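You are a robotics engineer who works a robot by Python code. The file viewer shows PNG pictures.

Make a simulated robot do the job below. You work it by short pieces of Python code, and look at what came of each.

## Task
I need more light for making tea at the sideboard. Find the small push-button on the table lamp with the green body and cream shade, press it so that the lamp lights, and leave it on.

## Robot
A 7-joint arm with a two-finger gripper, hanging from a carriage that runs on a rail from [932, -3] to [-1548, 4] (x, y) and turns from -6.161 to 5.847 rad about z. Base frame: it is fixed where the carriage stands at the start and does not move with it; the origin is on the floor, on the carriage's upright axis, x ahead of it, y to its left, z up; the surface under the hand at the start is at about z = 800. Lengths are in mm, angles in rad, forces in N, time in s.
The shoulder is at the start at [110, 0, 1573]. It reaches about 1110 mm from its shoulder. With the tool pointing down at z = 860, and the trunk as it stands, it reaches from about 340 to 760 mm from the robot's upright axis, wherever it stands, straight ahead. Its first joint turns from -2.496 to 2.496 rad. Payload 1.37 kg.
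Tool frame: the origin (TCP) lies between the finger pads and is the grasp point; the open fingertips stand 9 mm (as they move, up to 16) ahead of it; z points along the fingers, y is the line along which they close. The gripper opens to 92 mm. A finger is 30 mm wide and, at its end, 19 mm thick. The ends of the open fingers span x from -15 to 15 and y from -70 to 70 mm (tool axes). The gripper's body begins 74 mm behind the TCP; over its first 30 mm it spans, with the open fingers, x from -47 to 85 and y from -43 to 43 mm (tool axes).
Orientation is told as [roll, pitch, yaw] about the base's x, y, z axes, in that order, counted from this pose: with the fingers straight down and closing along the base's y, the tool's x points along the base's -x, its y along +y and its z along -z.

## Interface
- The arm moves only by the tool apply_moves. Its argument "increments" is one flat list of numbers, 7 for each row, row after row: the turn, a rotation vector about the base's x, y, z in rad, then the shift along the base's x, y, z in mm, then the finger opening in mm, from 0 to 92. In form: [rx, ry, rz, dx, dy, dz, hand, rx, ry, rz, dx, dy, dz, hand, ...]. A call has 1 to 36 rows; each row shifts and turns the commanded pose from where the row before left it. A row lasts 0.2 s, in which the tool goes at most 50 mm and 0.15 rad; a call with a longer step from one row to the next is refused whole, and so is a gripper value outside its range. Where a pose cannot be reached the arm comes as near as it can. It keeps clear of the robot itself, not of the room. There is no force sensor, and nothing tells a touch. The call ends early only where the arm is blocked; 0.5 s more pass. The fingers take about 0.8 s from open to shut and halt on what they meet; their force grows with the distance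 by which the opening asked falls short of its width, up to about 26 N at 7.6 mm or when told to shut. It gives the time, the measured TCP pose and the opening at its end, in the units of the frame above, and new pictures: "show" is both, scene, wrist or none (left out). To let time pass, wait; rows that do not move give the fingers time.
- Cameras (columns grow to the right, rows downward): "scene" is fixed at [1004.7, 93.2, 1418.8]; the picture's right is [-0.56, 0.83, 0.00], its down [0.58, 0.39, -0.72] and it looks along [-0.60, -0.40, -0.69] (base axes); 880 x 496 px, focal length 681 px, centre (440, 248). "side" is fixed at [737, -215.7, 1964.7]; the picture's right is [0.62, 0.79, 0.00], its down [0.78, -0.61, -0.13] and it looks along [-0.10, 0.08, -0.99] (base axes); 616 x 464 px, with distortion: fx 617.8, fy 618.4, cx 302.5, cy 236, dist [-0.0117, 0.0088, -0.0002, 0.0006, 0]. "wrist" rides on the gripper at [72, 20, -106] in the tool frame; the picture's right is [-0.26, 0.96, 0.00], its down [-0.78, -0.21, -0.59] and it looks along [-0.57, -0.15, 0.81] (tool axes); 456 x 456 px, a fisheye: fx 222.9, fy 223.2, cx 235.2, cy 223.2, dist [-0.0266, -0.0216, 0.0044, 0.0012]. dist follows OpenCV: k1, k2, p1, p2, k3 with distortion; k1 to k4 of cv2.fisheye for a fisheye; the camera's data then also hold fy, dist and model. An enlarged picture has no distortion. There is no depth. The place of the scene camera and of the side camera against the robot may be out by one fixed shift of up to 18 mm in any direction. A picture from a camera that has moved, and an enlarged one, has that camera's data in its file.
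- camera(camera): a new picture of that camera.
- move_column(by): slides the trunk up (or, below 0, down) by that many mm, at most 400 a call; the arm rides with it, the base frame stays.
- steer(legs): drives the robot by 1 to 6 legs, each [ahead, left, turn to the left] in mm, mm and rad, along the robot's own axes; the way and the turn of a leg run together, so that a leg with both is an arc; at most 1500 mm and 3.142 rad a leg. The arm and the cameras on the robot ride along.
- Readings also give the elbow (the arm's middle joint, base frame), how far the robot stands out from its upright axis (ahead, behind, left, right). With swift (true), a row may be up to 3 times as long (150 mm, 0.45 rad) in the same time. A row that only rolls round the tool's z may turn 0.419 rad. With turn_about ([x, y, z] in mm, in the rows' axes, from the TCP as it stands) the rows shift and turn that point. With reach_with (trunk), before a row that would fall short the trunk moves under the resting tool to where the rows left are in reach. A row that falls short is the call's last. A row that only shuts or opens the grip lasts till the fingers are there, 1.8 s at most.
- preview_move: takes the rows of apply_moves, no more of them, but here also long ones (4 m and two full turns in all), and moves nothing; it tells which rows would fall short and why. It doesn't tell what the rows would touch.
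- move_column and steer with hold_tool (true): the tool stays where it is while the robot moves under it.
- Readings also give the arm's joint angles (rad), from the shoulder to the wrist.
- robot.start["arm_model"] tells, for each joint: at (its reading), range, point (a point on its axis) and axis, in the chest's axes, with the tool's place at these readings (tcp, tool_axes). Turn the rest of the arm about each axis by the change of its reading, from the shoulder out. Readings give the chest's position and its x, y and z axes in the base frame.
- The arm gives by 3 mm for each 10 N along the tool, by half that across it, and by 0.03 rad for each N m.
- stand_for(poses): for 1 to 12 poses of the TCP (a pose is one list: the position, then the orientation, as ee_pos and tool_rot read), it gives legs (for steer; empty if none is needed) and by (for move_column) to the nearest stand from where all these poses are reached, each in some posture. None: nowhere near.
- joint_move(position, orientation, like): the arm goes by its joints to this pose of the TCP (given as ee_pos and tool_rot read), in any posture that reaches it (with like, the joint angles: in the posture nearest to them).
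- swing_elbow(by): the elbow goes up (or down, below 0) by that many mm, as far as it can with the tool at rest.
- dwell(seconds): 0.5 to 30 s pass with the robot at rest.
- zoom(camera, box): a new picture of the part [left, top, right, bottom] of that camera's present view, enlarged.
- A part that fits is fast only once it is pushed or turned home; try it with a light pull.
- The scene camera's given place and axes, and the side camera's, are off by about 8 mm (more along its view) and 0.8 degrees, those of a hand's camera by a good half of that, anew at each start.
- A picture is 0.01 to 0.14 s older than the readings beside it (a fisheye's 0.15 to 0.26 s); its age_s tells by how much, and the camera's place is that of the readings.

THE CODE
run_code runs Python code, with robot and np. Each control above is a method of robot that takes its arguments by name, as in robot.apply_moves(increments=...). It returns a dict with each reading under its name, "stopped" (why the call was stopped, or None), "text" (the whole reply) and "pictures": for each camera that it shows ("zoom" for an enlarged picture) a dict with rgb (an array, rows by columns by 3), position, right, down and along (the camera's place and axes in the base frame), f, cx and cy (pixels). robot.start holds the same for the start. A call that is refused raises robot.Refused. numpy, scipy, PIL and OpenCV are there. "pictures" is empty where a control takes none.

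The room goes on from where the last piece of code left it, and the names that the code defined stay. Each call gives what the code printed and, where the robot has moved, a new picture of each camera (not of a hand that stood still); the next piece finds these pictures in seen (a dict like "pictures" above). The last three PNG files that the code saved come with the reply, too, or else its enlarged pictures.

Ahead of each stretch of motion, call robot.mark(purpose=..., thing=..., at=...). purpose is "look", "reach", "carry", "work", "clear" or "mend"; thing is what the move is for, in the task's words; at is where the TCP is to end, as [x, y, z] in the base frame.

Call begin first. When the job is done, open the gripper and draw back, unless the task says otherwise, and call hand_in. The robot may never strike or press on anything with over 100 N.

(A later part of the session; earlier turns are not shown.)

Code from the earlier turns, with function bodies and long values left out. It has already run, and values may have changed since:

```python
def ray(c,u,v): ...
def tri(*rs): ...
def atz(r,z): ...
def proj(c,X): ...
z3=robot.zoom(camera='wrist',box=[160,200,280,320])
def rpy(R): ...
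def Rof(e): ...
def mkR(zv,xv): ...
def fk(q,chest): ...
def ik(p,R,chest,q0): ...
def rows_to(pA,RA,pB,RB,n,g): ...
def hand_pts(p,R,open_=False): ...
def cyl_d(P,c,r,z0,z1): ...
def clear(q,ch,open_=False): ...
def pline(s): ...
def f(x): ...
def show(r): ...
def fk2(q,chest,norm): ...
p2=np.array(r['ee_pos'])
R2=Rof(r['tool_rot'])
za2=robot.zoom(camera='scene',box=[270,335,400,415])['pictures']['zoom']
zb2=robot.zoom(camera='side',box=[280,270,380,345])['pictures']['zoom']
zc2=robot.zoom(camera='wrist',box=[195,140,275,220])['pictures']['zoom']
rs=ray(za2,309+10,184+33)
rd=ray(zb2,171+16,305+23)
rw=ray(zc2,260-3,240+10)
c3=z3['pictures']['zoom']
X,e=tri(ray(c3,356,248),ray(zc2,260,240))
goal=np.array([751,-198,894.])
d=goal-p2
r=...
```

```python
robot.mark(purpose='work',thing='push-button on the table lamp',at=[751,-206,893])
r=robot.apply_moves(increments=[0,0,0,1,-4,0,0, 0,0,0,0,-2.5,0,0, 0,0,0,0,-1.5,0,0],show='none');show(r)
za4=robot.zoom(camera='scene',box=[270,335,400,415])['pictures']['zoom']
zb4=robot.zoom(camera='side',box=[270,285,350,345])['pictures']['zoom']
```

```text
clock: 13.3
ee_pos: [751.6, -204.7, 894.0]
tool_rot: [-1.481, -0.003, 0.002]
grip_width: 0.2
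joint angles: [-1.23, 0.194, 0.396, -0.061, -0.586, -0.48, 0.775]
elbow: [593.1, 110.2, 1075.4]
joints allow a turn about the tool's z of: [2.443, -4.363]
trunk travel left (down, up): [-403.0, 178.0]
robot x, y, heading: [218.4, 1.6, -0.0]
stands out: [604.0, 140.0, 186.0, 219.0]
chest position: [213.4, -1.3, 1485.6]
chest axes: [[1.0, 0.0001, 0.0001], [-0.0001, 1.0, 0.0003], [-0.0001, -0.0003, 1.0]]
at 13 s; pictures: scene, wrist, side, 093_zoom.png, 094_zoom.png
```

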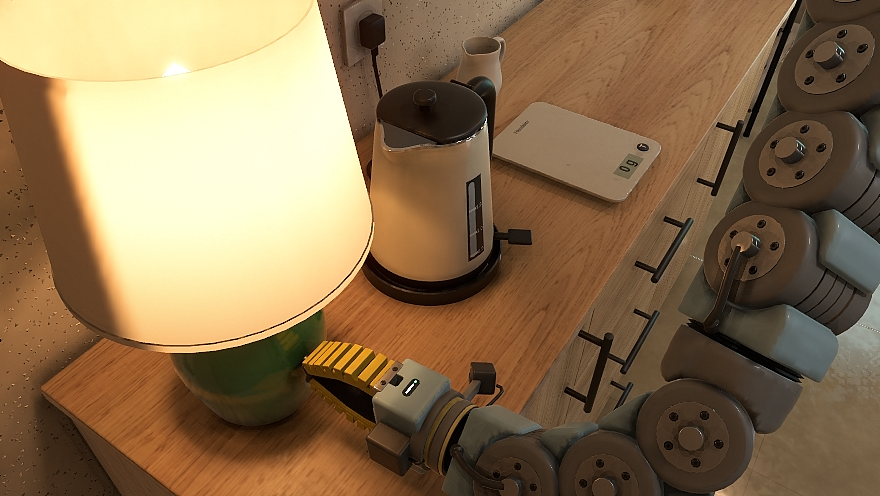

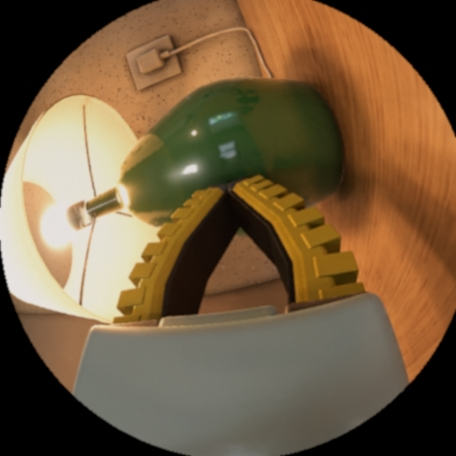

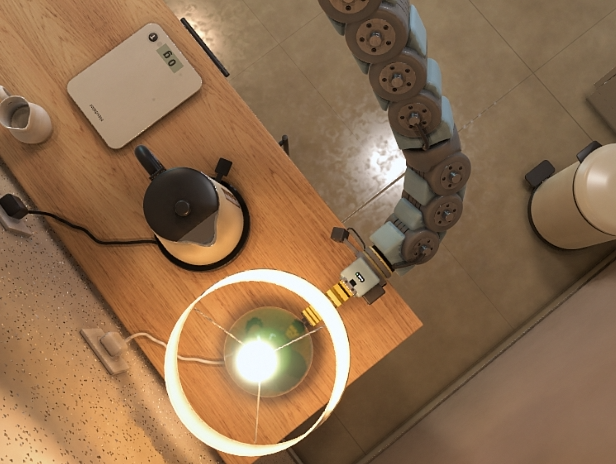

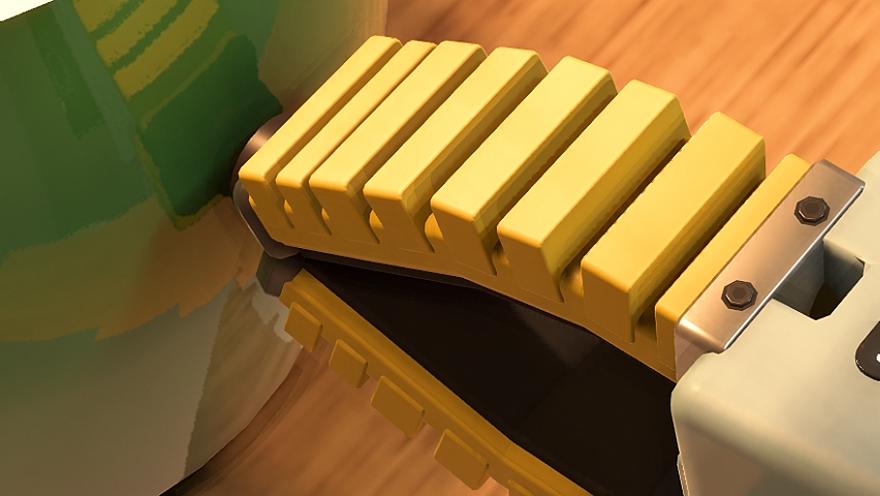

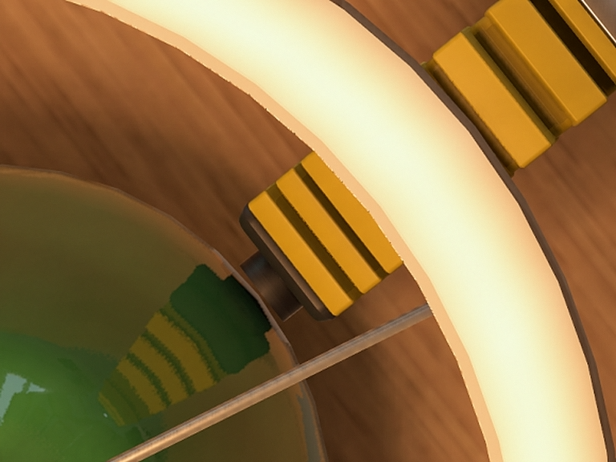

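```python
rows=[0,0,0,0,12,0,0, 0,0,0,0,30,5,0, 0,0,0,0,38,15,40, 0,0,0,0,28,14,80, 0,0,0,0,12,6,92]
pv=robot.preview_move(increments=rows);print(pv['text'])
robot.mark(purpose='clear',thing='table lamp',at=[751,-86,933])
if 'every row' in pv['text']:
    r=robot.apply_moves(increments=rows,show='none');show(r)
    r=robot.dwell(seconds=2);print(r['grip_width'])
    zb5=robot.zoom(camera='side',box=[270,285,350,345])['pictures']['zoom']
    za5=robot.zoom(camera='scene',box=[230,300,380,440])['pictures']['zoom']
```

```text
every row is in reach
clock: 14.7
ee_pos: [750.7, -86.3, 933.4]
tool_rot: [-1.485, 0.002, 0.006]
grip_width: 92.0
joint angles: [-1.367, 0.269, 0.407, -0.093, -0.656, -0.525, 0.787]
elbow: [594.0, 204.5, 1117.2]
joints allow a turn about the tool's z of: [2.269, -4.189]
trunk travel left (down, up): [-403.0, 178.0]
robot x, y, heading: [218.4, 1.6, -0.0]
stands out: [604.0, 140.0, 277.0, 106.0]
chest position: [213.2, -1.7, 1485.5]
chest axes: [[1.0, -0.0001, -0.0001], [0.0001, 1.0, -0.0002], [0.0001, 0.0002, 1.0]]
92.0
at 17 s; pictures: scene, wrist, side, 099_zoom.png, 100_zoom.png
```

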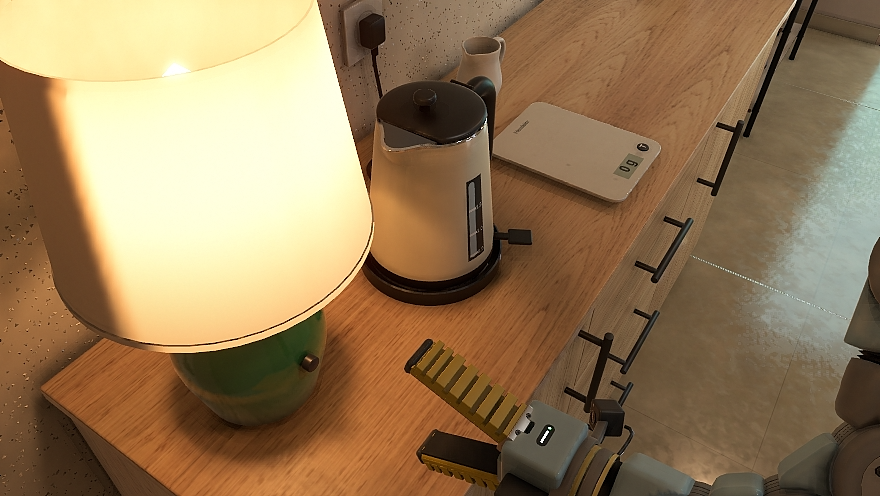

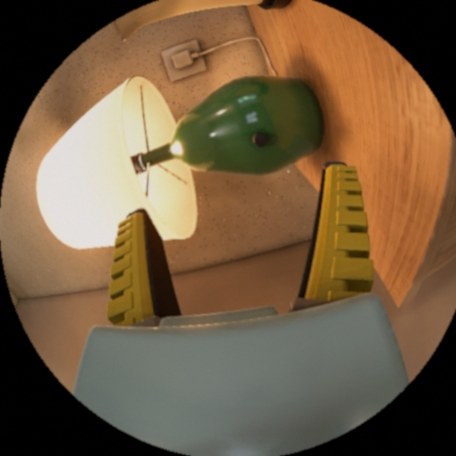

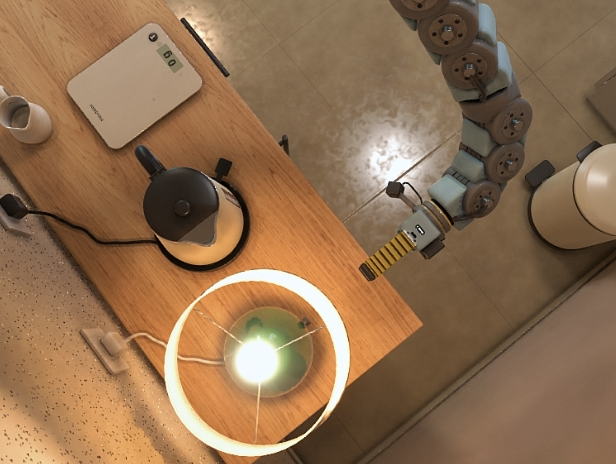

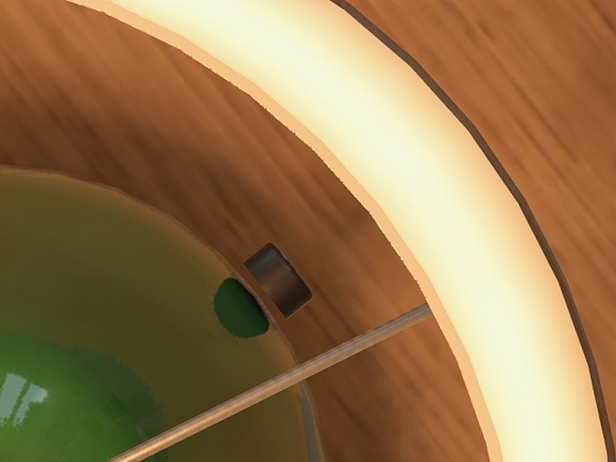

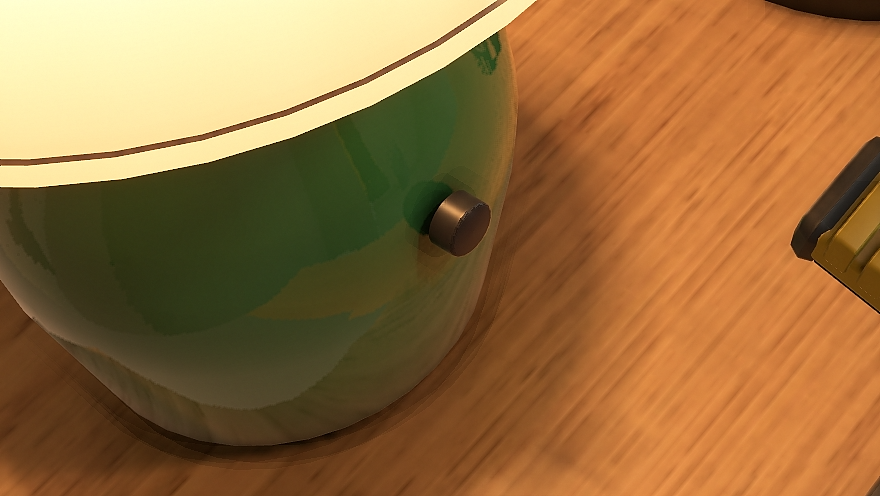

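Request:
hand_in()

```text
Handed in.
```

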